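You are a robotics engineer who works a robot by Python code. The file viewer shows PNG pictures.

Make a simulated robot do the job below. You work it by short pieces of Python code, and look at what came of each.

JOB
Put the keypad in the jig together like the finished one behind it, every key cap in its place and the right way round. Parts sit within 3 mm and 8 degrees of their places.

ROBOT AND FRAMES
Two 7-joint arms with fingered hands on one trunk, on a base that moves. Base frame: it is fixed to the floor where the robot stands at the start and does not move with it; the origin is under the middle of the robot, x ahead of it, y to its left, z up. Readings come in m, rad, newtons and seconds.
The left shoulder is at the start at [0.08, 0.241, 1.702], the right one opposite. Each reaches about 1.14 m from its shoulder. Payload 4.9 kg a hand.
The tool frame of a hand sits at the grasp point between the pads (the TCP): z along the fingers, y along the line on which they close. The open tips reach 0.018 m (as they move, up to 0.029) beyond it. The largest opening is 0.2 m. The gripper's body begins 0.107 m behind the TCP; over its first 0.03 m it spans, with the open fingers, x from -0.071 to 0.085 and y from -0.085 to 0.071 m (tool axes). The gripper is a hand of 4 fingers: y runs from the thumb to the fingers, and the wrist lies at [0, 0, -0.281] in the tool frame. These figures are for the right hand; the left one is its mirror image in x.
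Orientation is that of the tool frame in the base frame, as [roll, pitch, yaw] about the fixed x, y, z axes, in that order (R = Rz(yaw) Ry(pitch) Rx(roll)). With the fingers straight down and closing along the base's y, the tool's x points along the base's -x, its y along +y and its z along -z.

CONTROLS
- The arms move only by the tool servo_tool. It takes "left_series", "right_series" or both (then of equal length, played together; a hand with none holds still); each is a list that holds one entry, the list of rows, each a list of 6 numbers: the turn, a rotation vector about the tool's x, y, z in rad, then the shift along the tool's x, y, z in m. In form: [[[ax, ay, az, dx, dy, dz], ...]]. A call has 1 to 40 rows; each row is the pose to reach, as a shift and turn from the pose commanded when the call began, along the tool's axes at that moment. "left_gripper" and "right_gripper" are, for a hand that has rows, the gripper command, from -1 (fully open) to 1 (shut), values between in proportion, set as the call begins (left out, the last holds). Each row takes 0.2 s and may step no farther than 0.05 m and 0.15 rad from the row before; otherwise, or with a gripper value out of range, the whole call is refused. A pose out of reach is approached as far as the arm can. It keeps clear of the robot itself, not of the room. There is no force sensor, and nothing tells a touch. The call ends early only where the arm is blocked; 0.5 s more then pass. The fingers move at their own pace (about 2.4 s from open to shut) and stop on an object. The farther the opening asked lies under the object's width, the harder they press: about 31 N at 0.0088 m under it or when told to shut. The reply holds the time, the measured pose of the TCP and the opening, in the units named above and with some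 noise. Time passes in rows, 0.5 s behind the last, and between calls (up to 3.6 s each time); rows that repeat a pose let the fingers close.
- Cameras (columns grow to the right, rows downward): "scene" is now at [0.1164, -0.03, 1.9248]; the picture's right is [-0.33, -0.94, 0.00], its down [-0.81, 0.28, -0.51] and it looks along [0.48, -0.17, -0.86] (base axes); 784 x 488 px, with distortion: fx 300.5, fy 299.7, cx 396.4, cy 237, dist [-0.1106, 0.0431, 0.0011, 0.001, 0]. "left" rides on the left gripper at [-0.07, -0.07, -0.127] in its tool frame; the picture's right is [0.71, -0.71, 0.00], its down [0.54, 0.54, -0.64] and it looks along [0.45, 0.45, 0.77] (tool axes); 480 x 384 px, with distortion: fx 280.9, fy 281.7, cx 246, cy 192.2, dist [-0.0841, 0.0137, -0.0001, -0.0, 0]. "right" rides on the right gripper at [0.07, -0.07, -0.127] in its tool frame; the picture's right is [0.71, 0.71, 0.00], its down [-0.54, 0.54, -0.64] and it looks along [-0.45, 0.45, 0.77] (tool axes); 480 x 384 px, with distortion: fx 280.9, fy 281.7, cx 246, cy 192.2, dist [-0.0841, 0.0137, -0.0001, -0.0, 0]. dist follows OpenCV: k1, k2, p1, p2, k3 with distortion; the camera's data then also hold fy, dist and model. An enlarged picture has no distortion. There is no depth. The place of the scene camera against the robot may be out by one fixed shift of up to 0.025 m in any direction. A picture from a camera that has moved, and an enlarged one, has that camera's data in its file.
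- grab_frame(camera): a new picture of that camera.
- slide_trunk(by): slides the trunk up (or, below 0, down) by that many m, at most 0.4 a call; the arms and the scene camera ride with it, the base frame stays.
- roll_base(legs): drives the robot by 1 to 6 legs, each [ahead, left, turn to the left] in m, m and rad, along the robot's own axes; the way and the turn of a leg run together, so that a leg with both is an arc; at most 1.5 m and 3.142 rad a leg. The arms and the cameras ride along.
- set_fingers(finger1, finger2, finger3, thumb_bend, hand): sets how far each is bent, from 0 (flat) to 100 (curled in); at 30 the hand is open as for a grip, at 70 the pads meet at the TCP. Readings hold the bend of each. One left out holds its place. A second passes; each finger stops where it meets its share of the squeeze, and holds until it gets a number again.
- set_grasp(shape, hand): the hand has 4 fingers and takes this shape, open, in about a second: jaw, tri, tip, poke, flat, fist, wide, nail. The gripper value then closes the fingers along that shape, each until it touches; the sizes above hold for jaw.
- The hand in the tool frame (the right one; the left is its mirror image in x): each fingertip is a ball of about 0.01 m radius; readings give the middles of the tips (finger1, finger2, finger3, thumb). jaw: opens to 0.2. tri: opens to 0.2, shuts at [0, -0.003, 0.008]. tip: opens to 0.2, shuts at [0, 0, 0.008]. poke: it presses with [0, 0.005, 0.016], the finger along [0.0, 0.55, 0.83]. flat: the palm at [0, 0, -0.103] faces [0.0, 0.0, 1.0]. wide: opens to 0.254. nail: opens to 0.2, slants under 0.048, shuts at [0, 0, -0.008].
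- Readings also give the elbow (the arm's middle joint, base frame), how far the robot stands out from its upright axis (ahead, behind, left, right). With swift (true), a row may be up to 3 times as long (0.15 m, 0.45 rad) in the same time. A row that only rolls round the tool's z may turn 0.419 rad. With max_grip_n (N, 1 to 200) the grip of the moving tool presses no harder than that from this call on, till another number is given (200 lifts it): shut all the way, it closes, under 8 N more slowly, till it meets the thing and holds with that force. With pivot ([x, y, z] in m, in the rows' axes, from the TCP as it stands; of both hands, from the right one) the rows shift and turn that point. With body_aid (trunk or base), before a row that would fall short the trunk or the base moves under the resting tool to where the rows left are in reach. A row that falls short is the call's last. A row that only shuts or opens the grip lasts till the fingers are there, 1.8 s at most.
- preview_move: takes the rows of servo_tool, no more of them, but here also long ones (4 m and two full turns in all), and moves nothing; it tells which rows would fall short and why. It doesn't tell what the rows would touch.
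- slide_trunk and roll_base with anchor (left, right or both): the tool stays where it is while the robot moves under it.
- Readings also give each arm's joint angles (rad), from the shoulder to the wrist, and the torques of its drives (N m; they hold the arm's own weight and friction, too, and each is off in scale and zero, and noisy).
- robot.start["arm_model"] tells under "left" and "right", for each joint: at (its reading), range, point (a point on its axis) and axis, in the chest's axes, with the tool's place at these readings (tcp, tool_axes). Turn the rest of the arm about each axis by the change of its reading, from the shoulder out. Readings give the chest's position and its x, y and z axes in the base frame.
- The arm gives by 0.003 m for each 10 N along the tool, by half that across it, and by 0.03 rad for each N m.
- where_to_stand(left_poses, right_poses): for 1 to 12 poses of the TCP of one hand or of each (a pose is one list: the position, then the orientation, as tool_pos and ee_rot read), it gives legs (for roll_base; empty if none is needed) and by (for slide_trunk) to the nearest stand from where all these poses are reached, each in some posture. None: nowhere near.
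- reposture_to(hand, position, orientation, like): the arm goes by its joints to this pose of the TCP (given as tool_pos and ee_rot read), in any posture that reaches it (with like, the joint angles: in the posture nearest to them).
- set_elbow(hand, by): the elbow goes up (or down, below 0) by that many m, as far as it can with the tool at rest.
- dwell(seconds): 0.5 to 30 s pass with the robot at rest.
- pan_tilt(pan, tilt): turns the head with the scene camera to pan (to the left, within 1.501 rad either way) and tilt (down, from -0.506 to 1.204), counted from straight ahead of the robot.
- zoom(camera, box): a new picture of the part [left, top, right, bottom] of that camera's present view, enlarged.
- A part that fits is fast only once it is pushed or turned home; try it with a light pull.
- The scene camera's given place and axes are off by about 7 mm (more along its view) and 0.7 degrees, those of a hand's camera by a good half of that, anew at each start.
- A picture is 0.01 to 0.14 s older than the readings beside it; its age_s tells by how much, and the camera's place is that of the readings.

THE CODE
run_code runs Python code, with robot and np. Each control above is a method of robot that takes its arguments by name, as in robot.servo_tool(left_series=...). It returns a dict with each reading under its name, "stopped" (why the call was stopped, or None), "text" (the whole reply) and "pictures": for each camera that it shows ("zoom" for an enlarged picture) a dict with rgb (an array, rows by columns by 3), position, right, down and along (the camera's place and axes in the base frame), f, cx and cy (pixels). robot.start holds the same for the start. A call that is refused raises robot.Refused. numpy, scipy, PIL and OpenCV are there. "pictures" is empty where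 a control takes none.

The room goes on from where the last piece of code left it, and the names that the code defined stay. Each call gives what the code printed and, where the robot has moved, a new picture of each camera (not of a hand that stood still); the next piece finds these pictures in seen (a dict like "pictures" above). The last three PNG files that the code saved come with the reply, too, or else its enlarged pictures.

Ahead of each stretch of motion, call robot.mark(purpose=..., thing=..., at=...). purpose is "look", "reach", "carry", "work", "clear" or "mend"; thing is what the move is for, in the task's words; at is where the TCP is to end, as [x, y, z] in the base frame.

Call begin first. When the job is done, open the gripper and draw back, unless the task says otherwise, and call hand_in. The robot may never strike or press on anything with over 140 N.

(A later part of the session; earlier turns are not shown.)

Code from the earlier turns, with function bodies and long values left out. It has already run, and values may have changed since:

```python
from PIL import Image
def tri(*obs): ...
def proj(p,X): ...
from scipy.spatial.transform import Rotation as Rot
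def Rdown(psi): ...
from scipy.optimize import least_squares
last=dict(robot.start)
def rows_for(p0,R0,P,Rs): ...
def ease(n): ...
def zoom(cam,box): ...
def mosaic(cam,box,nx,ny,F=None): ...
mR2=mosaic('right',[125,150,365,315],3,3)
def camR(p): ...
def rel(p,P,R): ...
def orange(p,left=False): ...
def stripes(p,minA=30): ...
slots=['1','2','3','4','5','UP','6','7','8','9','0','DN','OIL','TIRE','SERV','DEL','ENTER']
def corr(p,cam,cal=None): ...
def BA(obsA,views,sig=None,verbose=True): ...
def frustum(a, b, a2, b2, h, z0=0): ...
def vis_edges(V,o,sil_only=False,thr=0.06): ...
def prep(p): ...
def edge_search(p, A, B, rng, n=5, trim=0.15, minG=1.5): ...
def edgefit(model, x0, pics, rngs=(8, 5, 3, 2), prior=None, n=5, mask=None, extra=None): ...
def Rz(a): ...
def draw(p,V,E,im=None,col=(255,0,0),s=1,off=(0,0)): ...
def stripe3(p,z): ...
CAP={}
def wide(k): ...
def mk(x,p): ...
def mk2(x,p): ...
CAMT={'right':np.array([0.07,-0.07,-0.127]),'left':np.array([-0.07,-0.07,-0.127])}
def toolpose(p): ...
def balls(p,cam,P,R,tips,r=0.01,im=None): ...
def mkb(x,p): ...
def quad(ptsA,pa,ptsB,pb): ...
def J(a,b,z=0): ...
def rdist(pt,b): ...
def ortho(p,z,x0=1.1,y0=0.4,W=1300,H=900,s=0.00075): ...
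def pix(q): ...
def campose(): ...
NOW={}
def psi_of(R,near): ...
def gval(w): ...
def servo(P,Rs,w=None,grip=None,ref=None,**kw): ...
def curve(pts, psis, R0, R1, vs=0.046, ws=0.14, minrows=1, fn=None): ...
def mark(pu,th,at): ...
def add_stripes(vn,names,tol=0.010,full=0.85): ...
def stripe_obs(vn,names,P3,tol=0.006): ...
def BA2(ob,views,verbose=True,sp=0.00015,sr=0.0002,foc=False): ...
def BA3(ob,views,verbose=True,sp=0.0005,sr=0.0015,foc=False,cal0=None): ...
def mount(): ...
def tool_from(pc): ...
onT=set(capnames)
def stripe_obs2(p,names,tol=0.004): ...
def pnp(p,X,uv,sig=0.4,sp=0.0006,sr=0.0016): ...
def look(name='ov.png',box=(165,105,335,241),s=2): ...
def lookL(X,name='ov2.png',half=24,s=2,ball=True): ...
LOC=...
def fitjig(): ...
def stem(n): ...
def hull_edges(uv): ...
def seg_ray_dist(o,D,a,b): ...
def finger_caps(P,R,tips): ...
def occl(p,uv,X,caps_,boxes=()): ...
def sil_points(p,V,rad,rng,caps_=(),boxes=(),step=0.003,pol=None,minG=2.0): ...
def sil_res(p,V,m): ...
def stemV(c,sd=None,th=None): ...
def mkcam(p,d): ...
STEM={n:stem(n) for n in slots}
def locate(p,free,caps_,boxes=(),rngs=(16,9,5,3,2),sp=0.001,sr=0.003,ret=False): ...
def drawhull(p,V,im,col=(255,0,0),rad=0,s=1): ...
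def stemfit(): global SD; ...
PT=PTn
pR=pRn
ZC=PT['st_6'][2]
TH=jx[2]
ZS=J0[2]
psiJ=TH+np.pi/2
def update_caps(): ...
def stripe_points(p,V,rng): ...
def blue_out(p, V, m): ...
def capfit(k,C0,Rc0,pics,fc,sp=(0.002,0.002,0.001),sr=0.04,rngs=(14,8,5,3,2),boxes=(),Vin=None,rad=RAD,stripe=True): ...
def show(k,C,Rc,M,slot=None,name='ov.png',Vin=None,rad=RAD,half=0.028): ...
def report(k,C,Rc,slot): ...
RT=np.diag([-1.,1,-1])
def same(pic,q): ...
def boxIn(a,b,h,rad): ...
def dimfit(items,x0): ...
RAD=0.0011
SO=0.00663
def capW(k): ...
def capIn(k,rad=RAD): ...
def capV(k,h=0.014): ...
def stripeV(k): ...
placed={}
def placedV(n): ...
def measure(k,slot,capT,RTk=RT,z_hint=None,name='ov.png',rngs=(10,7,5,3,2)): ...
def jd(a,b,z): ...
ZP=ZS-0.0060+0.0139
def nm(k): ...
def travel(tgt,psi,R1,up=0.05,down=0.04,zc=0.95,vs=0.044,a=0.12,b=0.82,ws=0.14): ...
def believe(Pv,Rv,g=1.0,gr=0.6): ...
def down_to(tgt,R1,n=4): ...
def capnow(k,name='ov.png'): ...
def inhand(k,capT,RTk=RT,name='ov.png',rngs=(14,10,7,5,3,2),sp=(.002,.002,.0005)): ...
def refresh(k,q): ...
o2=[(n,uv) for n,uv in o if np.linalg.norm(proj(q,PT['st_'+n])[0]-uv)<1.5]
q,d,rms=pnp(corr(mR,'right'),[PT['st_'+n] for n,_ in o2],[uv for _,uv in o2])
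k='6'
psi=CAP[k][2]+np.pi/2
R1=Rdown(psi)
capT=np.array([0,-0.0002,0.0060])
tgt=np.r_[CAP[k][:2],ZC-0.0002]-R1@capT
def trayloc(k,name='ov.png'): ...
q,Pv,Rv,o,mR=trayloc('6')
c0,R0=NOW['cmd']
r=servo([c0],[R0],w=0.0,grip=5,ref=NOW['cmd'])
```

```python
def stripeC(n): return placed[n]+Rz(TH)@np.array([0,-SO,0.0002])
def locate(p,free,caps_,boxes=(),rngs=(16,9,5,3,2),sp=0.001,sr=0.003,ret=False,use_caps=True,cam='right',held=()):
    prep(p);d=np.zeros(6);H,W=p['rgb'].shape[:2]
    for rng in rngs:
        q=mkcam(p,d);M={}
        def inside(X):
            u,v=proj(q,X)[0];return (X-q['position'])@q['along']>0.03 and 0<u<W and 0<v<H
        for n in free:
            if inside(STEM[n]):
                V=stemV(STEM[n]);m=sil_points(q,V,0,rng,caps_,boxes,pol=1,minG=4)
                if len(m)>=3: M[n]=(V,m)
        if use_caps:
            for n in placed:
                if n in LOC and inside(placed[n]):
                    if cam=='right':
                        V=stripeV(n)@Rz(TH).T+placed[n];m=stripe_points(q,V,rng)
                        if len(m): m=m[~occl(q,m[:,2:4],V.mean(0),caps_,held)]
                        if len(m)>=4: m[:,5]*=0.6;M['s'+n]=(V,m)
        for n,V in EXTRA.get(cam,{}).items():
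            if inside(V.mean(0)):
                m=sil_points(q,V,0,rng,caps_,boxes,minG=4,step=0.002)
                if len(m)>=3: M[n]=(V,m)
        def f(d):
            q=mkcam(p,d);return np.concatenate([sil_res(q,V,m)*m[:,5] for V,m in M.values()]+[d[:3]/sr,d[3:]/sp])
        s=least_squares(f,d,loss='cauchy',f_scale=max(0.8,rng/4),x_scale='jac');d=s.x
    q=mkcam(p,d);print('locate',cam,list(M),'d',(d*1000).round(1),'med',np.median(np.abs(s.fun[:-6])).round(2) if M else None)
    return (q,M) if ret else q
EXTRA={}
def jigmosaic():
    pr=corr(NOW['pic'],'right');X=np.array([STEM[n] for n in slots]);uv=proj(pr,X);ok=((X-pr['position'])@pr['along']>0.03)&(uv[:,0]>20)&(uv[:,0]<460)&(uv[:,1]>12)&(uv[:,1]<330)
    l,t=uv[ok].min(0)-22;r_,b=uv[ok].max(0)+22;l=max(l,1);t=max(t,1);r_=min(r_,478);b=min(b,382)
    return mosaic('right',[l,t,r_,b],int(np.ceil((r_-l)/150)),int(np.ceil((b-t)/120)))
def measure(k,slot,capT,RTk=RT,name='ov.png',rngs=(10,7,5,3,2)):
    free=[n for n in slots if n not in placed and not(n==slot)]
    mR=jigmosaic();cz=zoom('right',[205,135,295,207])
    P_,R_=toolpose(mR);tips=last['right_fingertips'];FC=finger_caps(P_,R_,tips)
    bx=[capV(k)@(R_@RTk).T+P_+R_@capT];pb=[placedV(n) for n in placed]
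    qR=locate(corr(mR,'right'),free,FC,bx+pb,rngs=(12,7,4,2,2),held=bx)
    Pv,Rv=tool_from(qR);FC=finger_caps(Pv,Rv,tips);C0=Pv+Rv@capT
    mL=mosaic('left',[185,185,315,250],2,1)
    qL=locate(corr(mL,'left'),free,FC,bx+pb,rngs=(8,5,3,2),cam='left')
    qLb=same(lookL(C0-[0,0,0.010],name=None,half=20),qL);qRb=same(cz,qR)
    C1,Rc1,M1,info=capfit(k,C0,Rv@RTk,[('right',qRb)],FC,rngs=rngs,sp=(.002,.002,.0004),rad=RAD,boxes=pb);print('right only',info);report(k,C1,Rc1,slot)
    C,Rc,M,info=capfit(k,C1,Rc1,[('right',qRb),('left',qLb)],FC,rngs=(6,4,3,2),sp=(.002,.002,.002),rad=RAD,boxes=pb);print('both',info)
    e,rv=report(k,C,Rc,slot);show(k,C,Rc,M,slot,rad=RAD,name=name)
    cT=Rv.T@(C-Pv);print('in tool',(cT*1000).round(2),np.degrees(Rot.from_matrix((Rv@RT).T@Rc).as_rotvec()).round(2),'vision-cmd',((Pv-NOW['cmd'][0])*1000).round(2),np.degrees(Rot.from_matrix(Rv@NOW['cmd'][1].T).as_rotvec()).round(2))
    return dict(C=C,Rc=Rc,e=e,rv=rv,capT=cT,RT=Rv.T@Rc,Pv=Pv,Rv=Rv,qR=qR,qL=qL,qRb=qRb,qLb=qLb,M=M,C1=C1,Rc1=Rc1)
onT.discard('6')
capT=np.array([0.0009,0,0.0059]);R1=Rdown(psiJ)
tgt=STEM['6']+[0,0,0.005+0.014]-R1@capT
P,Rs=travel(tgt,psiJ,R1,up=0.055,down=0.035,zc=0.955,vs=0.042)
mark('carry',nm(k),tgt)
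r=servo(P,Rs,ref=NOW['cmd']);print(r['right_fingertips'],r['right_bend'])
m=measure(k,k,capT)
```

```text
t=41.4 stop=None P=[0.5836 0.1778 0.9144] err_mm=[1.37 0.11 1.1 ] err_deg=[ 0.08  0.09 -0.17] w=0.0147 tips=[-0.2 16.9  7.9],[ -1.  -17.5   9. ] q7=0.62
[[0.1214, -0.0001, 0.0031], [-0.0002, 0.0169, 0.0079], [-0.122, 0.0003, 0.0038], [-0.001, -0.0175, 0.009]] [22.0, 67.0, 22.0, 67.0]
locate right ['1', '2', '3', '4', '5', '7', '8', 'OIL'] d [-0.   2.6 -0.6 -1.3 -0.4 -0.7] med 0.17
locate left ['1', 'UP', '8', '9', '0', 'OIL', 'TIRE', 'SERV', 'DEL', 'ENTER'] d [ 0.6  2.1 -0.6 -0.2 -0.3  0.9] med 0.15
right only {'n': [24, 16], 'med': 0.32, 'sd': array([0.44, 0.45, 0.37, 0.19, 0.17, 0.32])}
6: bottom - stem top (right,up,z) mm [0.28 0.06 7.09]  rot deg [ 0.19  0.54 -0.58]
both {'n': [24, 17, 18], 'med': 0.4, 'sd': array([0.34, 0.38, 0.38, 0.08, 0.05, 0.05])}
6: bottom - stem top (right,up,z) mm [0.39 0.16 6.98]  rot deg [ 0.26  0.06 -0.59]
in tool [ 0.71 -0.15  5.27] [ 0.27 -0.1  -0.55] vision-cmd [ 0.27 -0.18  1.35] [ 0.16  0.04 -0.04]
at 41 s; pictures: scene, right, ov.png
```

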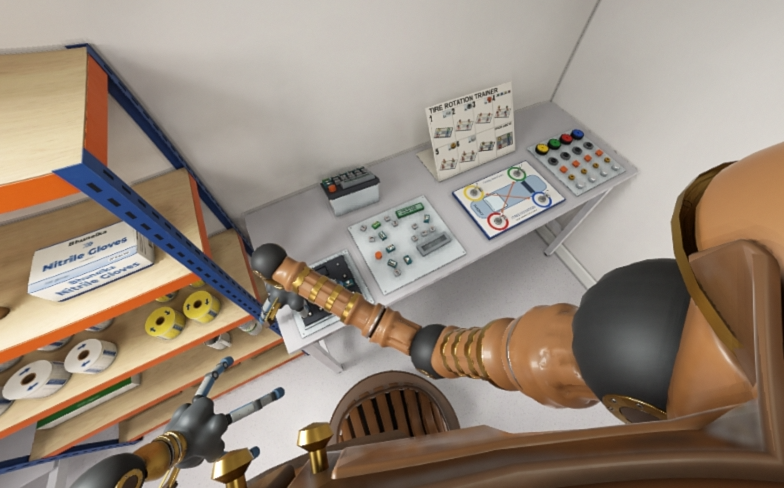

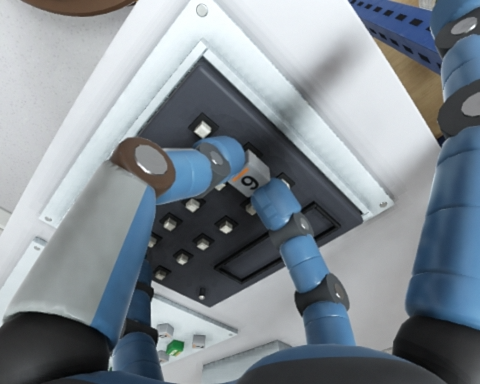

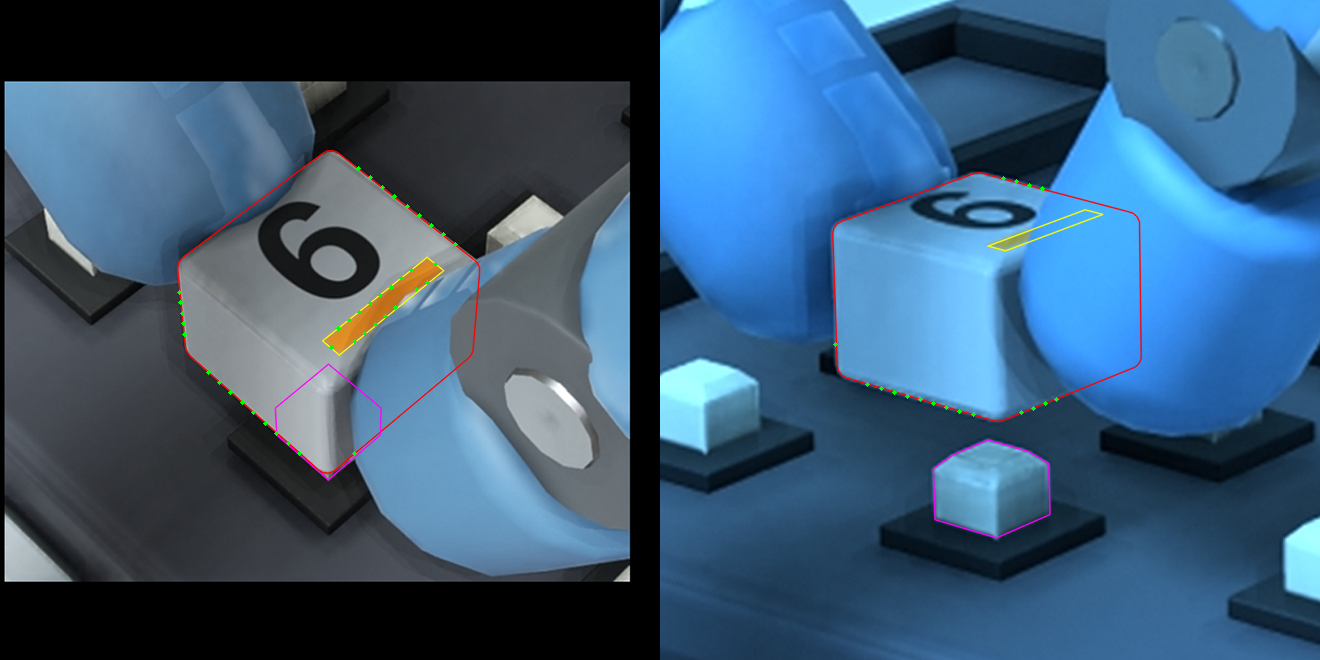

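```python
def hand_for(m,mouth,Rc_t):
    # commanded tool pose that puts the held cap's mouth at `mouth` with axes Rc_t
    c0,R0=NOW['cmd'];B=m['C']+m['Rc']@[0,0,-m.get('h',0.014)];dR=Rc_t@m['Rc'].T
    return mouth+dR@(m['Pv']-B)+(c0-m['Pv']),dR@R0
def seat_in_grip(k,m,press=4.9,pull=5.9,grip=12):
    Rt=Rz(TH);z0=m['e'][2];zs=[z0-(z0-1.0)*0.5,1.0,-1.5,-4,-6.5,-9,-6-press,-6-press,-6-press+pull*0.55,-6-press+pull]
    PR=[hand_for(m,STEM[k]+[0,0,z/1000],Rt) for z in zs]
    mark('work',nm(k),PR[-1][0])
    return servo([a for a,b in PR],[b for a,b in PR],ref=NOW['cmd'],grip=grip)
r=seat_in_grip('6',m);print(r['right_fingertips'],r['right_joint torques'])
m=measure(k,k,m['capT'],m['RT'])
```

```text
t=43.8 stop=None P=[0.5818 0.1789 0.9017] err_mm=[-0.26  0.78  0.43] err_deg=[-0.06 -0.16 -0.13] w=0.0147 tips=[-0.2 16.9  7.9],[  0.  -16.2   8. ] q7=0.609
[[0.1165, -0.0001, 0.006], [-0.0002, 0.0169, 0.0079], [-0.1168, -0.0001, 0.006], [0.0, -0.0162, 0.008]] [2.05, 20.22, 2.53, 12.63, -0.39, -0.14, 0.05]
locate right ['2', '3', '4', '5', '7', '8'] d [-0.5  3.4  1.7 -1.5  0.3  1.1] med 0.15
locate left ['1', '3', '9', 'OIL', 'TIRE', 'SERV', 'DEL', 'ENTER'] d [ 0.2  0.2 -0.2 -1.5  0.2  1.5] med 0.16
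right only {'n': [23, 12], 'med': 0.19, 'sd': array([0.46, 0.47, 0.33, 0.2 , 0.19, 0.34])}
6: bottom - stem top (right,up,z) mm [-0.12 -0.05 -5.8 ]  rot deg [0.42 0.22 0.44]
both {'n': [22, 11, 17], 'med': 0.18, 'sd': array([0.41, 0.44, 0.36, 0.09, 0.05, 0.07])}
6: bottom - stem top (right,up,z) mm [-0.09  0.07 -5.99]  rot deg [0.53 0.73 0.53]
in tool [0.96 0.06 4.8 ] [0.47 0.74 0.02] vision-cmd [ 0.05 -0.55 -0.12] [ 0.1  -0.31 -0.08]
at 44 s; pictures: scene, right, ov.png
```

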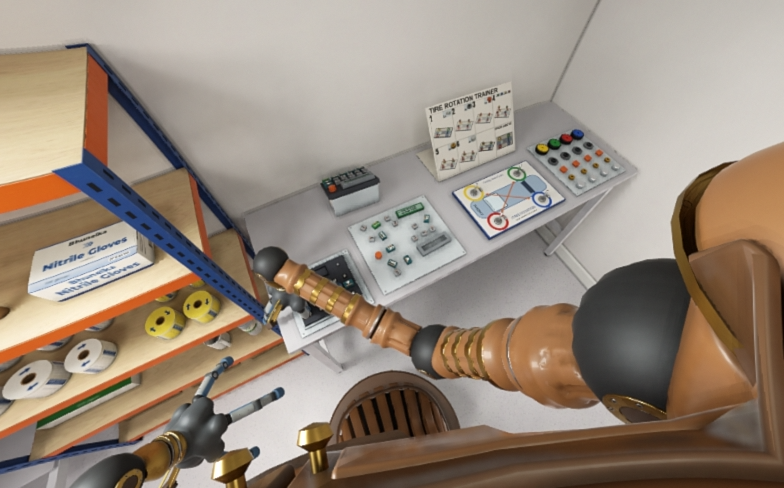

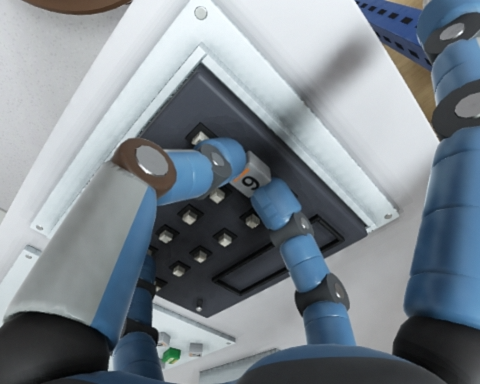

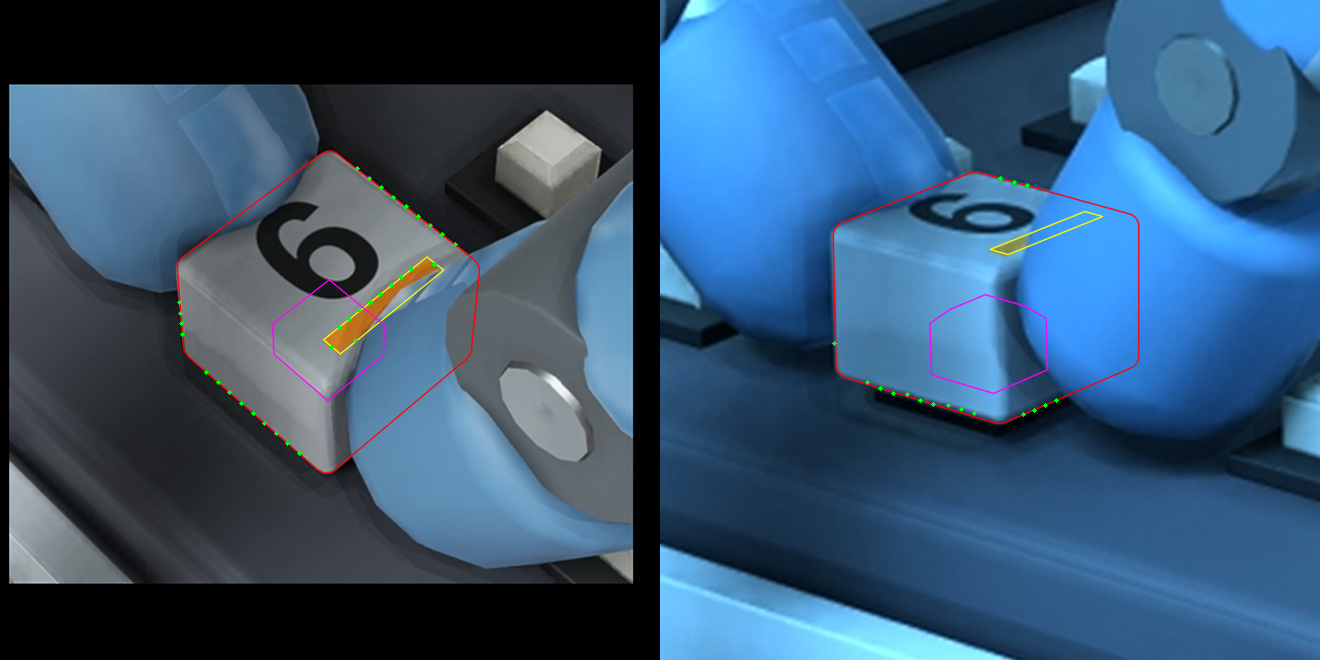

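```python
placed['6']=np.r_[STEM['6'][:2],ZP]
ZT=ZC-0.0002-0.0139
def fitbox(x0,pics,rngs=(8,5,3,2),rad=0.001):
    x=np.array(x0,float)
    def V_(x): return boxIn(x[3],x[4],x[5],rad)@Rz(x[2]).T+[x[0],x[1],ZT+x[5]]
    for rng in rngs:
        MM=[sil_points(p,V_(x),rad,rng,fc,step=0.004,minG=4) for p,fc in pics]
        s=least_squares(lambda x:np.concatenate([sil_res(p,V_(x),m)*m[:,5] for (p,fc),m in zip(pics,MM) if len(m)]),x,loss='cauchy',f_scale=max(.7,rng/4),x_scale='jac');x=s.x
    print(x[:2],np.degrees(x[2]).round(2),(x[3:]*1000).round(2),np.median(np.abs(s.fun)).round(2));return x,V_(x)
pics=[(pR[v],()) for v in('R0','R1','R2','S1')]
xD,VD=fitbox([0.838,-0.267,np.radians(-85.3),0.110,0.028,0.012],pics+[(pR['S2'],()),(q,())],rngs=(14,8,5,3,2))
xB,VB=fitbox([0.672,-0.299,-1.331,0.124,0.043,0.016],pics,rngs=(14,8,5,3,2))
im=mR2['rgb'].copy();drawhull(pR['R2'],VD,im,rad=0.001);drawhull(pR['R2'],VB,im,rad=0.001);Image.fromarray(im).save('ov.png')
KN=tri((pR['R2'],1129,771),(pR['S2'],745.5,413),(pR['L2'],363,600))[0];print('knob',KN,KN[2]-ZT)
st1=tri((pR['S2'],485,177),(pR['L2'],959,600))[0];st2=tri((pR['S2'],750,82),(pR['R2'],361,908))[0];print('stand',st1,st2)
def tray_boxes(skip=()):
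    B={k:(CAP[k][0],CAP[k][1],CAP[k][2],capW(k),0.019,ZC) for k in onT if k not in skip}
    if 'disp' not in skip and 'disp' not in placed: B['disp']=(*xD[:5],ZT+xD[5])
    if 'bezel' not in skip and 'bezel' not in placed: B['bezel']=(*xB[:5],ZT+xB[5])
    if 'knob' not in skip and 'knob' not in placed: B['knob']=(KN[0],KN[1],0,0.020,0.020,KN[2])
    hc=J(0.078,0.0275);B['housing']=(hc[0],hc[1],TH,0.198,0.174,ZS-0.0076)
    for n in placed:
        if n in LOC: B['p'+n]=(*placed[n][:2],TH,capW(n),0.019,ZP)
    for n in slots: B['s'+n]=(*STEM[n][:2],TH,0.007,0.007,ZS)
    sh=PT['shaft'];B['shaft']=(sh[0],sh[1],TH,0.006,0.006,sh[2])
    u=(st2-st1)[:2];L=np.linalg.norm(u);u/=L;nb=np.array([-u[1],u[0]]);c=(st1+st2)[:2]/2+nb*0.078
    B['model']=(c[0],c[1],np.arctan2(u[1],u[0]),L+0.022,0.16,0.97)
    return B
def dist3(X,b):
    l=np.abs((X-[b[0],b[1],0])@Rz(b[2]))[:,:2]-np.array(b[3:5])/2
    return np.linalg.norm(np.c_[np.maximum(l,0),np.maximum(X[:,2]-b[5],0)],axis=1).min()
def hand_pts(P,R,half=0.0213,side=(0.143,-0.0105)):
    out={}
    t=np.linspace(0,1,9)[:,None]
    for nm_,sg in(('f2',1),('th',-1)): out[nm_]=P+(np.array([0,sg*half,0.0083])+t*np.array([0,sg*0.022,-0.022]))@R.T
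    for nm_,sg in(('f1',1),('f3',-1)):
        a=np.array([sg*side[0],0,side[1]]);out[nm_]=P+(a+t*(np.array([sg*0.05,0,-0.11])-a))@R.T
    return out
def clear(P,R,B,lim=0.003,**kw):
    o=[]
    for f_,X in hand_pts(P,R,**kw).items():
        for n,b in B.items():
            d=dist3(X,b)-0.0095
            if d<lim: o.append(f'{f_}-{n}:{d*1000:.1f}')
    return o
for k in sorted(onT):
    for nm_,dp in(('FB',np.pi/2),('LR',0)):
        R1=Rdown(CAP[k][2]+dp);P_=np.r_[CAP[k][:2],ZC+0.0058];half=0.0213+(0.0055 if wide(k) and nm_=='LR' else 0)
        print(k,nm_,round(np.degrees(CAP[k][2]+dp)),clear(P_,R1,tray_boxes([k]),half=half),'| sag',[s for s in clear(P_,R1,tray_boxes([k]),half=half,side=(0.135,-0.005),lim=0.001) if s[1] in '13'])
```

```text
[ 0.8376 -0.2678] -84.17 [109.91  25.69  13.23] 0.17
[ 0.6725 -0.2994] -77.14 [123.61  44.89  15.45] 0.24
knob [ 0.6889 -0.0963  0.8751] 0.016939796077084512
stand [0.9114 0.0065 0.8501] [ 0.9307 -0.1713  0.8507]
0 FB 253 ['f2-SERV:-1.7'] | sag []
0 LR 163 [] | sag []
1 FB -82 ['f2-disp:2.4', 'th-ENTER:-0.5', 'f1-model:-9.5'] | sag ['f1-model:-9.5']
1 LR -172 ['f2-2:-3.6'] | sag []
2 FB 10 ['f2-1:-4.4'] | sag []
2 LR -80 ['f1-model:-9.5'] | sag ['f1-model:-9.5']
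3 FB 16 ['th-bezel:-3.7'] | sag ['f1-knob:-0.3']
3 LR -74 ['f2-9:-4.1'] | sag []
4 FB 183 ['f2-bezel:-4.1', 'th-OIL:-2.6'] | sag []
4 LR 93 ['f2-9:-6.5'] | sag []
5 FB 195 ['th-TIRE:-6.7', 'f3-housing:-1.7'] | sag ['f1-bezel:0.3', 'f3-housing:-5.0']
5 LR 105 [] | sag []
7 FB 47 ['f1-housing:-1.7', 'f3-model:-1.8'] | sag ['f1-housing:-2.3']
7 LR -43 ['f1-model:-7.2'] | sag ['f1-model:-5.1']
8 FB -73 ['f2-OIL:2.2'] | sag []
8 LR -163 ['f2-9:-3.3'] | sag []
9 FB 92 ['f2-3:-3.4', 'th-4:-6.5'] | sag []
9 LR 2 ['f2-8:1.0', 'th-bezel:-3.0'] | sag []
DEL FB 194 [] | sag []
DEL LR 104 ['f2-knob:-4.2'] | sag []
ENTER FB 203 ['f2-SERV:0.3'] | sag []
ENTER LR 113 ['th-1:-0.9', 'f3-model:-9.5'] | sag ['f3-model:-9.5']
OIL FB 243 [] | sag ['f3-bezel:-0.0']
OIL LR 153 [] | sag []
SERV FB -74 ['th-0:-2.1'] | sag []
SERV LR -164 ['th-ENTER:-0.6'] | sag []
TIRE FB -44 [] | sag []
TIRE LR -134 ['f2-5:2.3', 'th-knob:0.1'] | sag []
UP FB -79 ['th-TIRE:2.0'] | sag []
UP LR -169 [] | sag ['f1-bezel:-0.0']
at 44 s; pictures: ov.png
```

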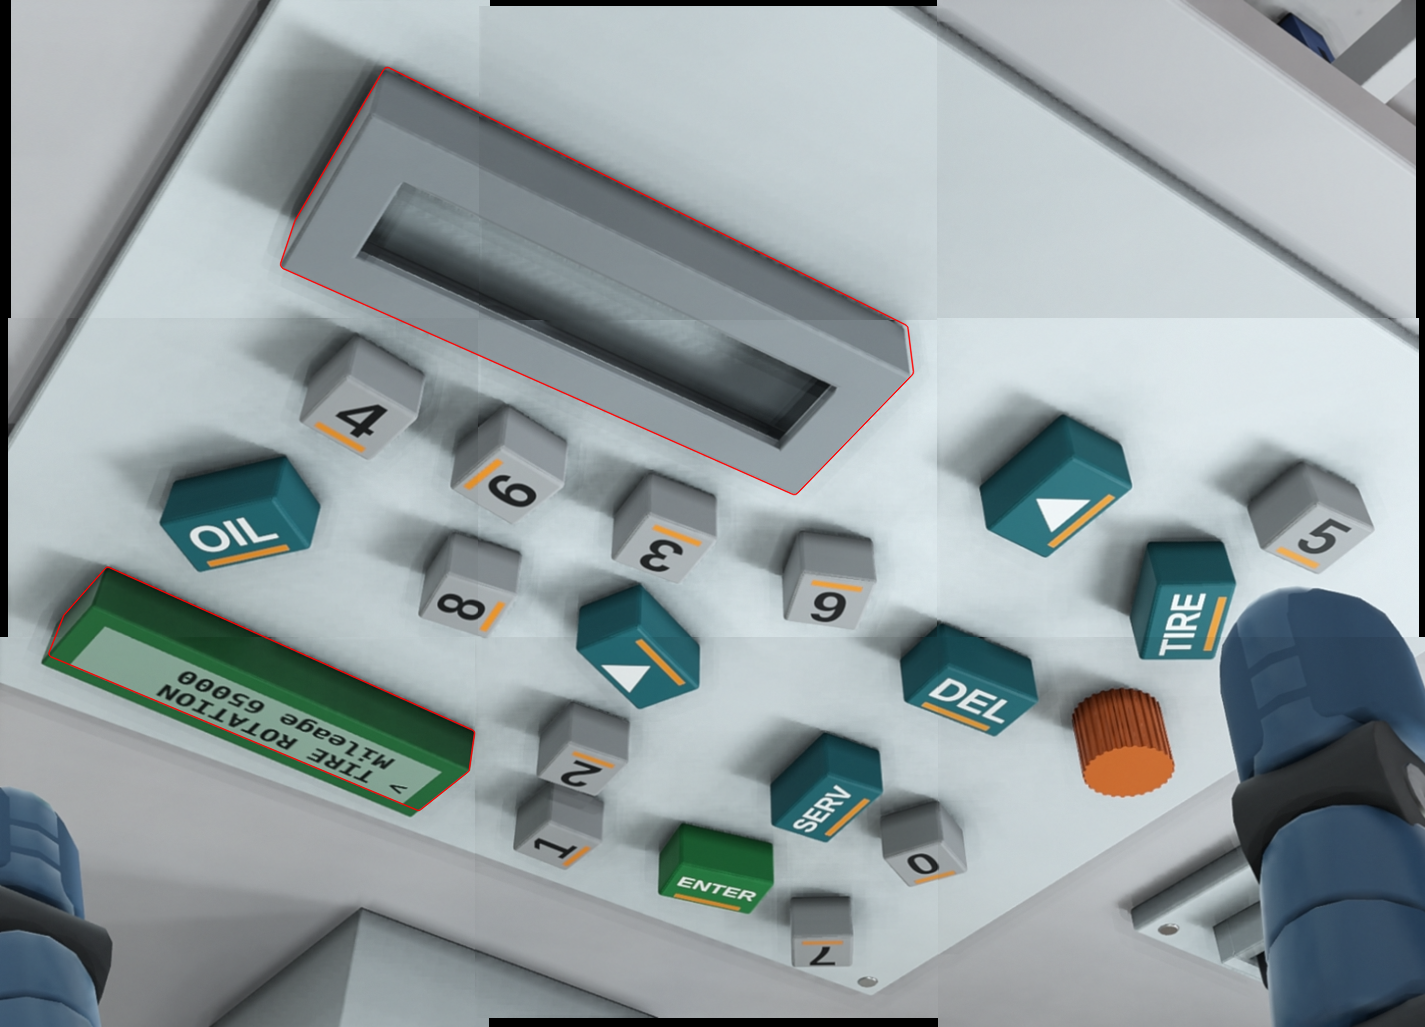

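```python
def Rtool(psi,pitch=0,roll=0):
    # pitch>0 raises finger1 (tool +x); roll>0 raises finger2 (tool +y)
    return Rdown(psi)@Rot.from_rotvec([-np.radians(roll),np.radians(pitch),0]).as_matrix()
def plan_pick(k,psi_deg,pitch=0,roll=0,shift=0,bias=0,z=0.0060):
    R1=Rtool(np.radians(psi_deg),pitch,roll);cT=np.array([shift/1000,bias/1000,z])
    return np.r_[CAP[k][:2],ZC-0.0002]-R1@cT,R1,cT
def route(tgt,psi,R1,hold=0,lift=(0.005,0.015),drop=(0.010,0.0035,0),h0=0.028,h1=0.022,zc=0.952,vs=0.046,a=0.0,b=0.93,pre=None,ws=0.145):
    c0,R0=NOW['cmd'] if pre is None else (pre[0][-1],pre[1][-1]);ps0=psi_of(R0,NOW['psi']);up=np.array([0,0,1.])
    P=[c0]*hold+[c0+up*h for h in lift];Rs=[R0]*len(P)
    s=c0+up*(lift[-1] if len(lift) else 0);e=tgt+up*h1
    pts=np.array([s,s+up*h0,np.r_[s[:2]*0.8+e[:2]*0.2,zc],np.r_[s[:2]*0.1+e[:2]*0.9,zc],e+up*0.022,e])
    from math import comb
    t=np.linspace(0,1,400);B=sum(comb(5,i)*((1-t)**(5-i)*t**i)[:,None]*pts[i] for i in range(6))
    u=np.clip((t-a)/(b-a),0,1);u=0.6*u+0.4*(3*u*u-2*u**3)
    T0=Rot.from_matrix(Rdown(ps0).T@R0).as_rotvec();T1=Rot.from_matrix(Rdown(psi).T@R1).as_rotvec()
    vloc=vs*np.clip(0.42+2.6*np.minimum(t,1-t)[1:],0,1)
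    mm=np.r_[0,np.cumsum(np.maximum(np.linalg.norm(np.diff(B,axis=0),axis=1)/vloc,np.diff(u)*np.hypot(psi-ps0,np.linalg.norm(T1-T0))/ws))]
    N=int(np.ceil(mm[-1]));ti=np.interp(np.arange(1,N+1)/N*mm[-1],mm,t)
    for x in ti:
        ui=np.interp(x,t,u);P.append(np.array([np.interp(x,t,B[:,j]) for j in range(3)]));Rs.append(Rdown(ps0+(psi-ps0)*ui)@Rot.from_rotvec(T0+(T1-T0)*ui).as_matrix())
    for h in drop: P.append(tgt+up*h);Rs.append(R1)
    if pre is not None: P=list(pre[0])+P;Rs=list(pre[1])+Rs
    return P,Rs
def check(P,Rs,skip=(),lim=0.002,first=2,**kw):
    B=tray_boxes(skip);B['post']=(0.68,0.365,TH,0.07,0.07,2.0);B['sign']=(1.03,-0.60,TH,0.36,0.19,1.15);B['board']=(0.76,-0.62,TH,0.33,0.23,0.872);out={}
    for i in range(first,len(P)-1):
        for s in(0.25,0.5,0.75,1):
            p=P[i]+(P[i+1]-P[i])*s;R=Rs[i]@Rot.from_rotvec(s*Rot.from_matrix(Rs[i].T@Rs[i+1]).as_rotvec()).as_matrix()
            for c in clear(p,R,B,lim=lim,**kw):
                n,v=c.split(':')
                if n not in out or float(v)<out[n][0]: out[n]=(float(v),i+1)
            camp=(p+R@CAMT['right'])[None]
            for n in('post','model','sign'):
                d=dist3(camp,B[n])-0.035
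                if d<0.01: out['cam-'+n]=(round(d*1000,1),i+1)
    print(len(P),'rows; near:',out)
    if len(P)<=40: print(robot.preview_move(right_series=[rows_for(*NOW['cmd'],P,Rs)])['text'].split('\n')[0])
k='7';psd=np.degrees(CAP[k][2])+90-7
tgt,R1,cT=plan_pick(k,psd,pitch=1.8)
P,Rs=route(tgt,np.radians(psd),R1,hold=2)
check(P,Rs,skip=[k],lim=0.012,half=0.0227)
print(np.array(P))
```

```text
16 rows; near: {'f2-housing': (10.1, 3), 'f2-p6': (4.2, 3), 'f2-s1': (4.9, 3), 'th-housing': (10.3, 3), 'th-p6': (4.5, 3), 'th-sOIL': (5.0, 3), 'f3-model': (12.0, 12), 'f1-housing': (3.0, 15), 'th-ENTER': (11.2, 15)}
every row is in reach
[[ 0.5821  0.1781  0.9013]
 [ 0.5821  0.1781  0.9013]
 [ 0.5821  0.1781  0.9063]
 [ 0.5821  0.1781  0.9163]
 [ 0.5955  0.1635  0.9337]
 [ 0.6242  0.1324  0.9413]
 [ 0.6545  0.0995  0.944 ]
 [ 0.6849  0.0666  0.9443]
 [ 0.7153  0.0336  0.9428]
 [ 0.7456  0.0008  0.9392]
 [ 0.7756 -0.0319  0.9328]
 [ 0.8043 -0.063   0.9207]
 [ 0.8171 -0.0768  0.9001]
 [ 0.8171 -0.0768  0.8881]
 [ 0.8171 -0.0768  0.8816]
 [ 0.8171 -0.0768  0.8781]]
at 44 s; pictures: scene
```

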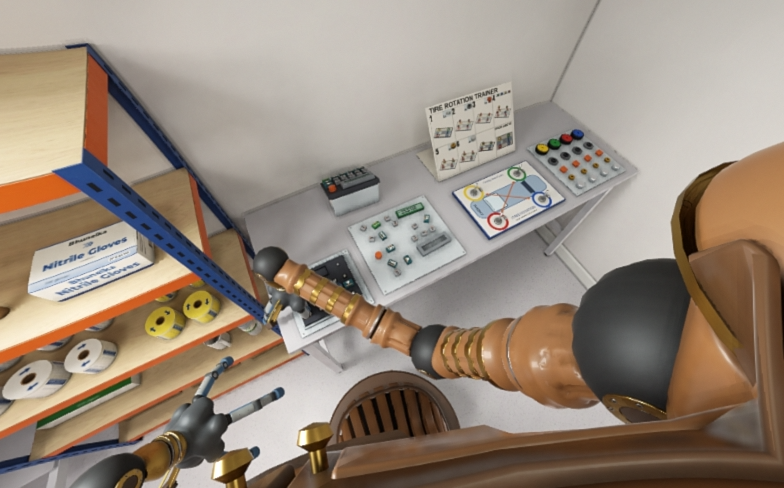

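```python
def go(P,Rs,first=None,**kw):
    r=None
    for i in range(0,len(P),40):
        r=servo(P[i:i+40],Rs[i:i+40],ref=NOW['cmd'],**(kw if i==0 else {}))
        if r['stopped']: break
    return r
mark('reach',nm(k),tgt)
r=go(P,Rs,w=0.027);print(r['right_fingertips'])
q,Pv,Rv,o,mR=trayloc(k)
```

```text
t=48.2 stop=None P=[ 0.8168 -0.0774  0.8783] err_mm=[-0.36 -0.6   0.25] err_deg=[-0.11  0.02 -0.03] w=0.0267 tips=[ 0.4 23.1  8.3],[  0.  -23.4   8.4] q7=-0.506
[[0.1445, -0.0007, -0.0125], [0.0004, 0.0231, 0.0083], [-0.1453, -0.0005, -0.0127], [0.0, -0.0234, 0.0084]]
seen ['SERV', '0', '7'] off [] rms 0.13 vision-cmd [-0.18 -1.13  0.65] [-0.13 -0.01 -0.05]
stripe moved [-0.1  0.   0. ] len 12.4 cap in tool [0.74 0.87 6.67]
at 48 s; pictures: scene, right, ov.png
```

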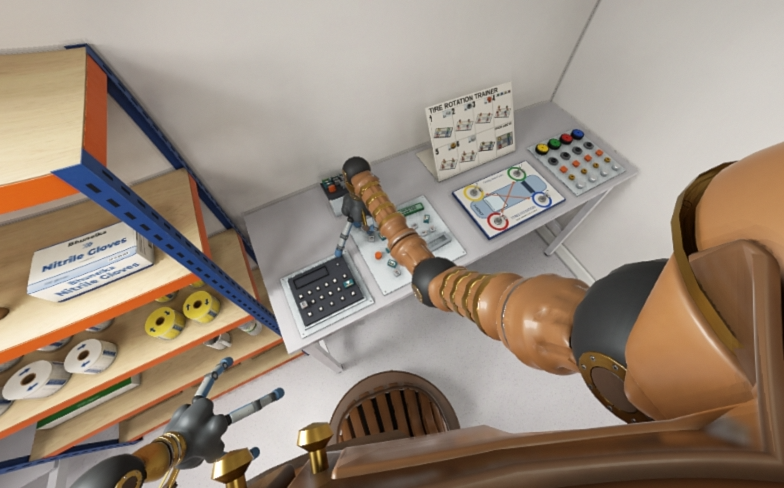

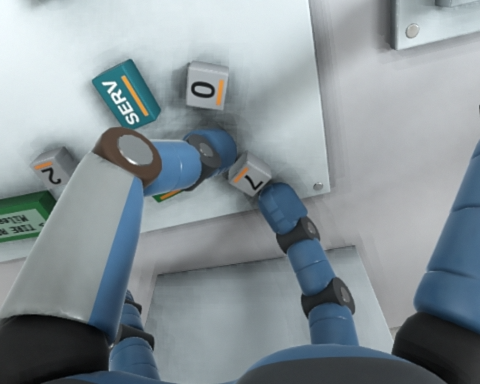

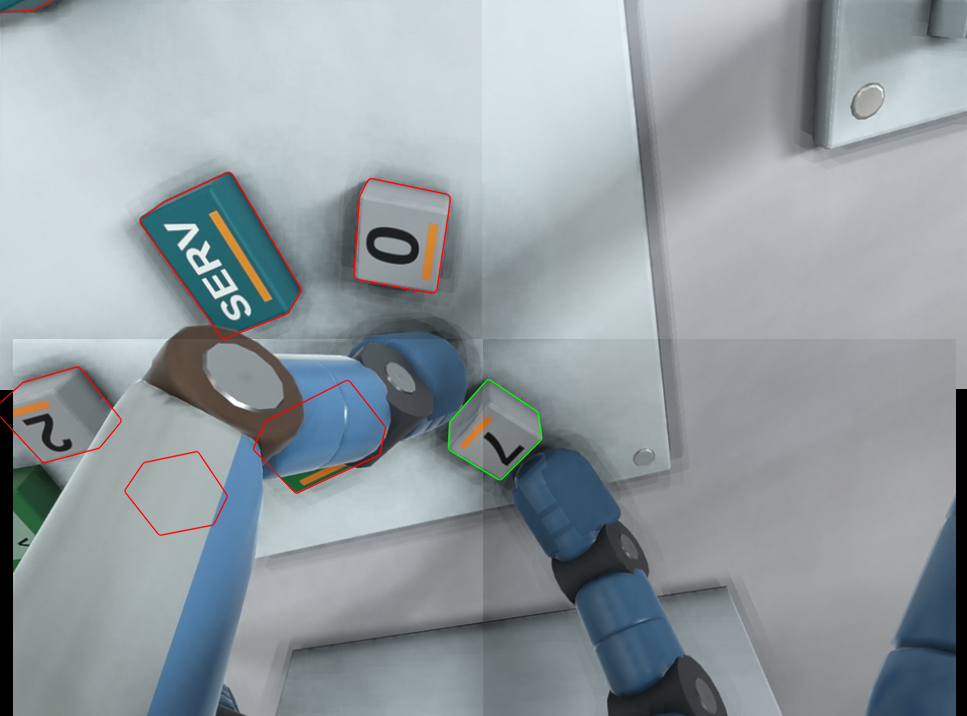

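```python
def grasp(k,Pv,Rv,cT,grip=5,n=3):
    c0,R0=NOW['cmd'];now=Rv.T@(np.r_[CAP[k][:2],ZC-0.0002]-Pv);want=np.array([now[0] if abs(now[0]-cT[0])<0.0012 else cT[0],cT[1] if abs(cT[1])>1e-6 else 0,cT[2]])
    d=R0@(now-want);print('shift',(d*1000).round(2))
    mark('reach',nm(k),c0+d)
    if np.linalg.norm(d)<0.0006: r=servo([c0],[R0],w=0.0,grip=grip,ref=NOW['cmd'])
    else: r=servo([c0+d]*n,[R0]*n,w=0.0,grip=grip,ref=NOW['cmd'])
    print(r['right_fingertips'])
    RTk=Rv.T@Rz(CAP[k][2]);want[1]=0
    cT1,RT1,g=inhand(k,want,RTk);onT.discard(k);return cT1,RT1
cT1,RT1=grasp(k,Pv,Rv,cT)
```

```text
shift [ 0.66  0.57 -0.67]
t=49.2 stop=None P=[ 0.8187 -0.0765  0.8772] err_mm=[ 0.92 -0.28 -0.24] err_deg=[-0.13  0.   -0.02] w=0.0162 tips=[-0.4 17.5  8.6],[ -0.1 -16.5   7.5] q7=-0.504
[[0.1415, 0.0002, -0.0092], [-0.0004, 0.0175, 0.0086], [-0.14, -0.0001, -0.0085], [-0.0001, -0.0165, 0.0075]]
{'n': [25, 18], 'med': 0.23, 'sd': array([0.45, 0.47, 0.37, 0.2 , 0.15, 0.31])} in tool [ 0.4  -0.24  5.09] [-0.06 -1.93  5.47]
at 49 s; pictures: scene, right, ov.png
```

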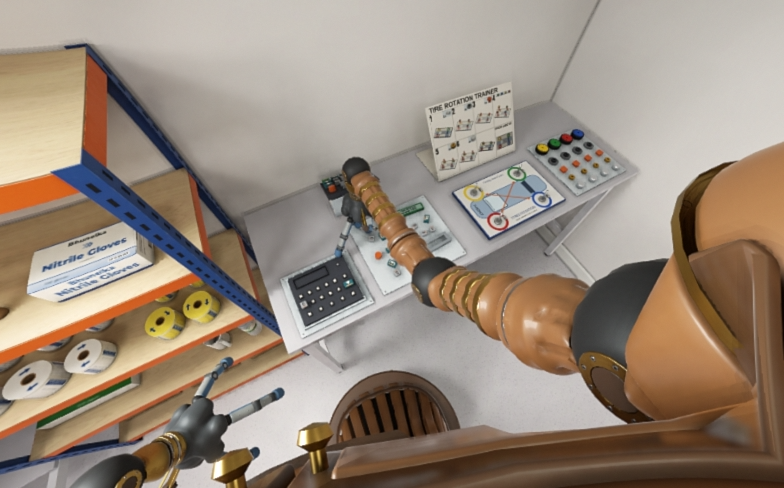

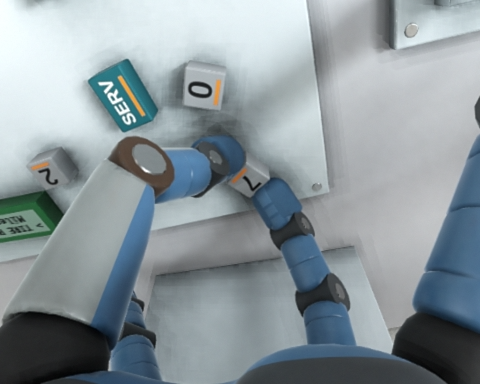

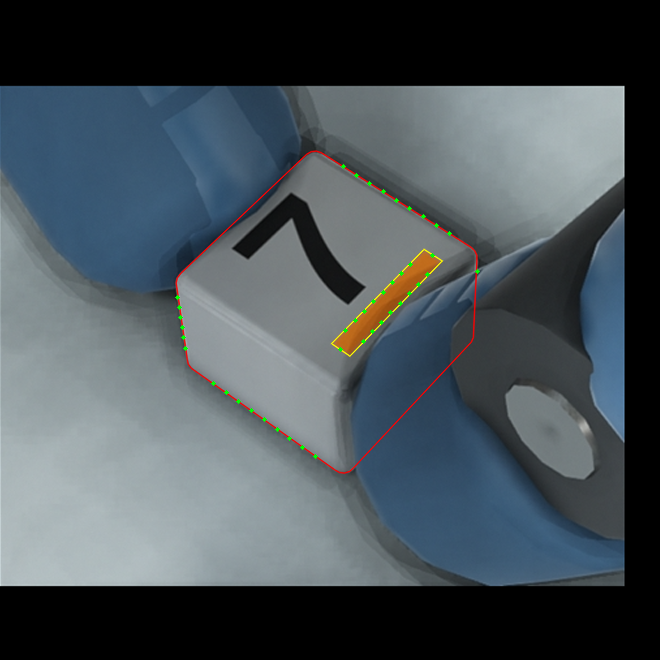

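```python
def capR(lx=0,ly=0): return Rz(TH)@Rot.from_rotvec([np.radians(lx),np.radians(ly),0]).as_matrix()
def place_pose(k,cT,RTk,z,lx=0,ly=0):
    Rc=capR(lx,ly);C=STEM[k]+[0,0,z/1000]+Rc@[0,0,0.0139];R=Rc@RTk.T
    return C-R@cT,R
SAG=(0.120,0.0045)
def jigclear(k,cT,RTk,z,lx,ly,half=0.0172,lim=0.004):
    B=tray_boxes();B.pop('s'+k);return clear(*place_pose(k,cT,RTk,z,lx,ly),B,lim=lim,half=half,side=SAG)
for ly in(0,-2,-4,-5,-6): print(ly,jigclear(k,cT1,RT1,-2.5,0,ly))
def carry(k,cT,RTk,lx=0,ly=0,z=4.5,near=None,**kw):
    tgt,R1=place_pose(k,cT,RTk,z,lx,ly);psi=psi_of(R1,psiJ if near is None else near)
    P,Rs=route(tgt,psi,R1,lift=(0.007,0.020),drop=(0.006,0),h1=0.016,zc=0.96,**kw)
    check(P,Rs,lim=0.002,first=1,half=0.0172,side=SAG)
    return P,Rs
lx,ly=0,-5
P,Rs=carry(k,cT1,RT1,lx,ly)
mark('carry',nm(k),P[-1]);r=go(P,Rs);print(r['right_fingertips'])
m=measure(k,k,cT1,RT1)
```

```text
0 ['f3-pDN:-7.8', 'f3-sDN:1.6']
-2 ['f3-pDN:-5.0']
-4 ['f3-pDN:-1.0']
-5 ['f3-pDN:1.1']
-6 ['f3-pDN:3.1']
13 rows; near: {}
every row is in reach
t=52.2 stop=None P=[0.5884 0.1489 0.9107] err_mm=[ 1.35 -1.81 -1.1 ] err_deg=[-0.02 -0.06 -0.17] w=0.0153 tips=[ 0.5 18.2  8.7],[ -0.1 -16.5   7.5] q7=0.675
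[[0.1225, 0.0002, 0.003], [0.0005, 0.0182, 0.0087], [-0.1288, 0.0006, 0.0006], [-0.0001, -0.0165, 0.0075]]
locate right ['1', '2', '3', '4', '5', 'UP', '8', '9', '0', 'OIL', 's6'] d [-0.1  1.3  0.2 -0.5 -0.3 -1. ] med 0.19
locate left ['1', '2', '9', '0', 'OIL', 'TIRE', 'SERV', 'DEL', 'ENTER'] d [-0.   1.  -0.  -1.5 -0.1  1. ] med 0.16
right only {'n': [24, 18], 'med': 0.21, 'sd': array([0.46, 0.45, 0.37, 0.19, 0.16, 0.32])}
7: bottom - stem top (right,up,z) mm [1.5  0.44 4.29]  rot deg [-0.2  -4.86 -1.1 ]
both {'n': [24, 18, 15], 'med': 0.45, 'sd': array([0.37, 0.34, 0.38, 0.08, 0.05, 0.06])}
7: bottom - stem top (right,up,z) mm [1.77 0.75 3.82]  rot deg [ 0.1  -4.78 -0.94]
in tool [0.16 0.3  5.16] [-0.09 -1.73  4.66] vision-cmd [ 0.47 -1.46 -0.52] [ 0.02 -0.11 -0.13]
at 52 s; pictures: scene, right, ov.png
```

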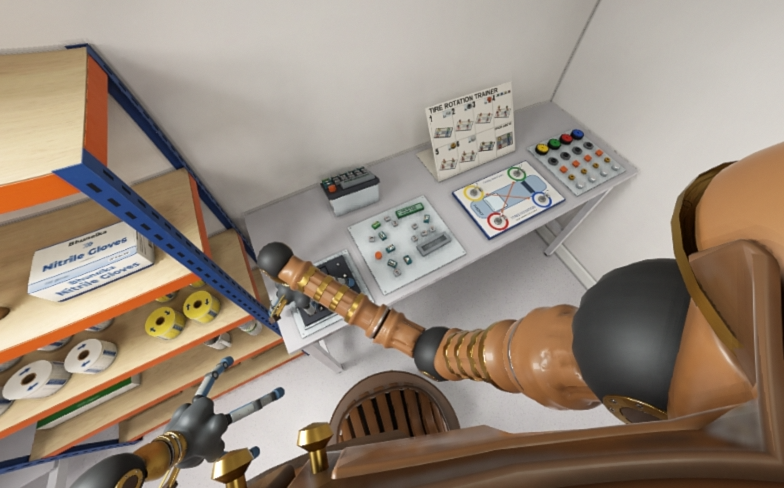

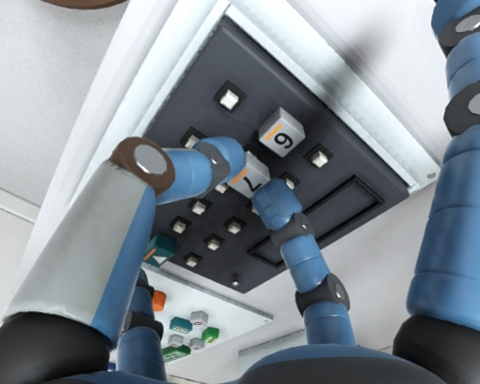

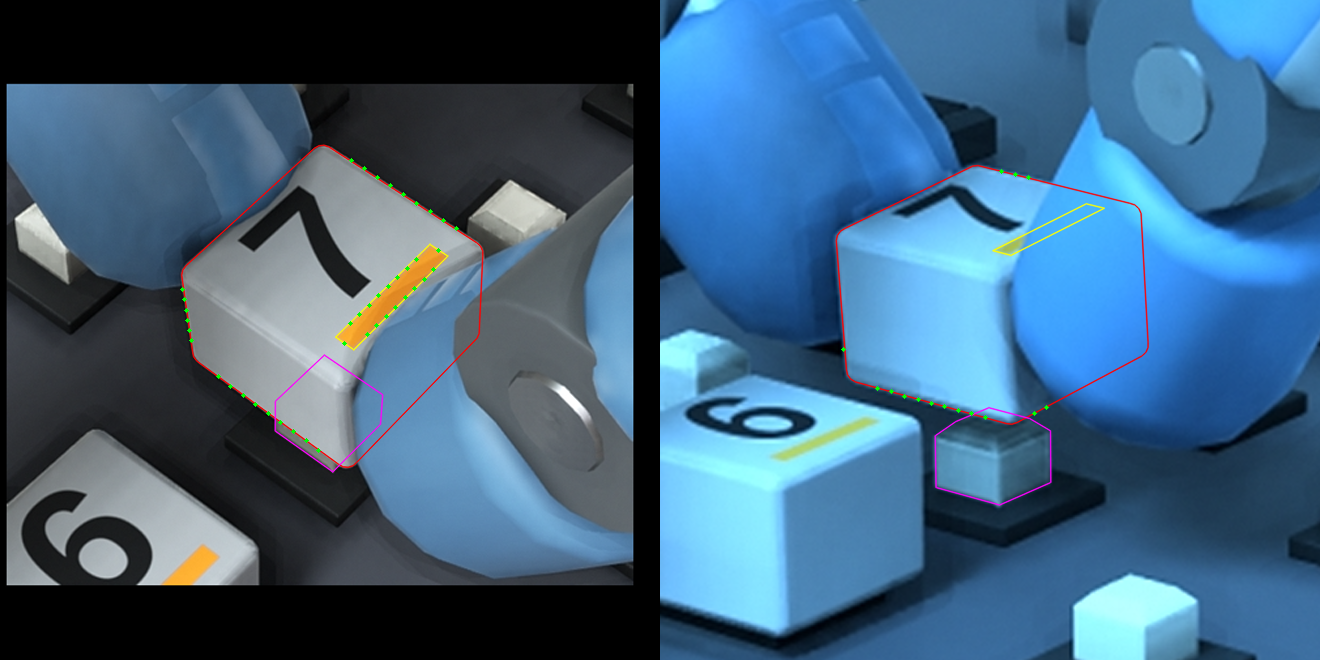

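```python
def engage(k,m,lx,ly,zend=-3.0):
    Rt=capR(lx,ly);z0=m['e'][2];zs=[z0-(z0-1.0)*0.35,min(z0,1.3),(1.3+zend)/2,zend]
    PR=[hand_for(m,STEM[k]+[0,0,z/1000],Rt) for z in zs]
    mark('carry',nm(k),PR[-1][0])
    return servo([a for a,b in PR],[b for a,b in PR],ref=NOW['cmd'])
r=engage(k,m,lx,ly);print(r['right_fingertips'])
m=measure(k,k,m['capT'],m['RT'])
```

```text
t=53.2 stop=None P=[0.5863 0.151  0.9054] err_mm=[ 0.26 -1.42  0.37] err_deg=[ 0.04 -0.18 -0.1 ] w=0.0153 tips=[ 0.5 18.2  8.7],[ -0.6 -15.9   7.5] q7=0.663
[[0.1225, 0.0002, 0.003], [0.0005, 0.0182, 0.0087], [-0.1288, 0.0006, 0.0006], [-0.0006, -0.0159, 0.0075]]
locate right ['1', '3', '4', '5', 'UP', '8', '9', '0', 'OIL', 's6'] d [ 1.9  4.6  2.3 -0.6 -0.1  0.2] med 0.21
locate left ['1', '0', 'OIL', 'TIRE', 'SERV', 'DEL', 'ENTER'] d [-0.   0.5 -0.2 -1.3 -0.1  0.9] med 0.2
right only {'n': [24, 18], 'med': 0.3, 'sd': array([0.47, 0.46, 0.35, 0.21, 0.18, 0.34])}
7: bottom - stem top (right,up,z) mm [-0.28 -0.34 -1.72]  rot deg [ 0.28 -7.08 -0.04]
both {'n': [24, 18, 10], 'med': 0.34, 'sd': array([0.41, 0.35, 0.32, 0.07, 0.06, 0.1 ])}
7: bottom - stem top (right,up,z) mm [-0.32 -0.39 -1.7 ]  rot deg [ 0.12 -6.93 -0.09]
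in tool [0.53 0.05 4.34] [-0.11 -3.92  4.49] vision-cmd [ 0.2  -1.18 -0.06] [ 0.33 -0.28 -0.03]
at 53 s; pictures: scene, right, ov.png
```

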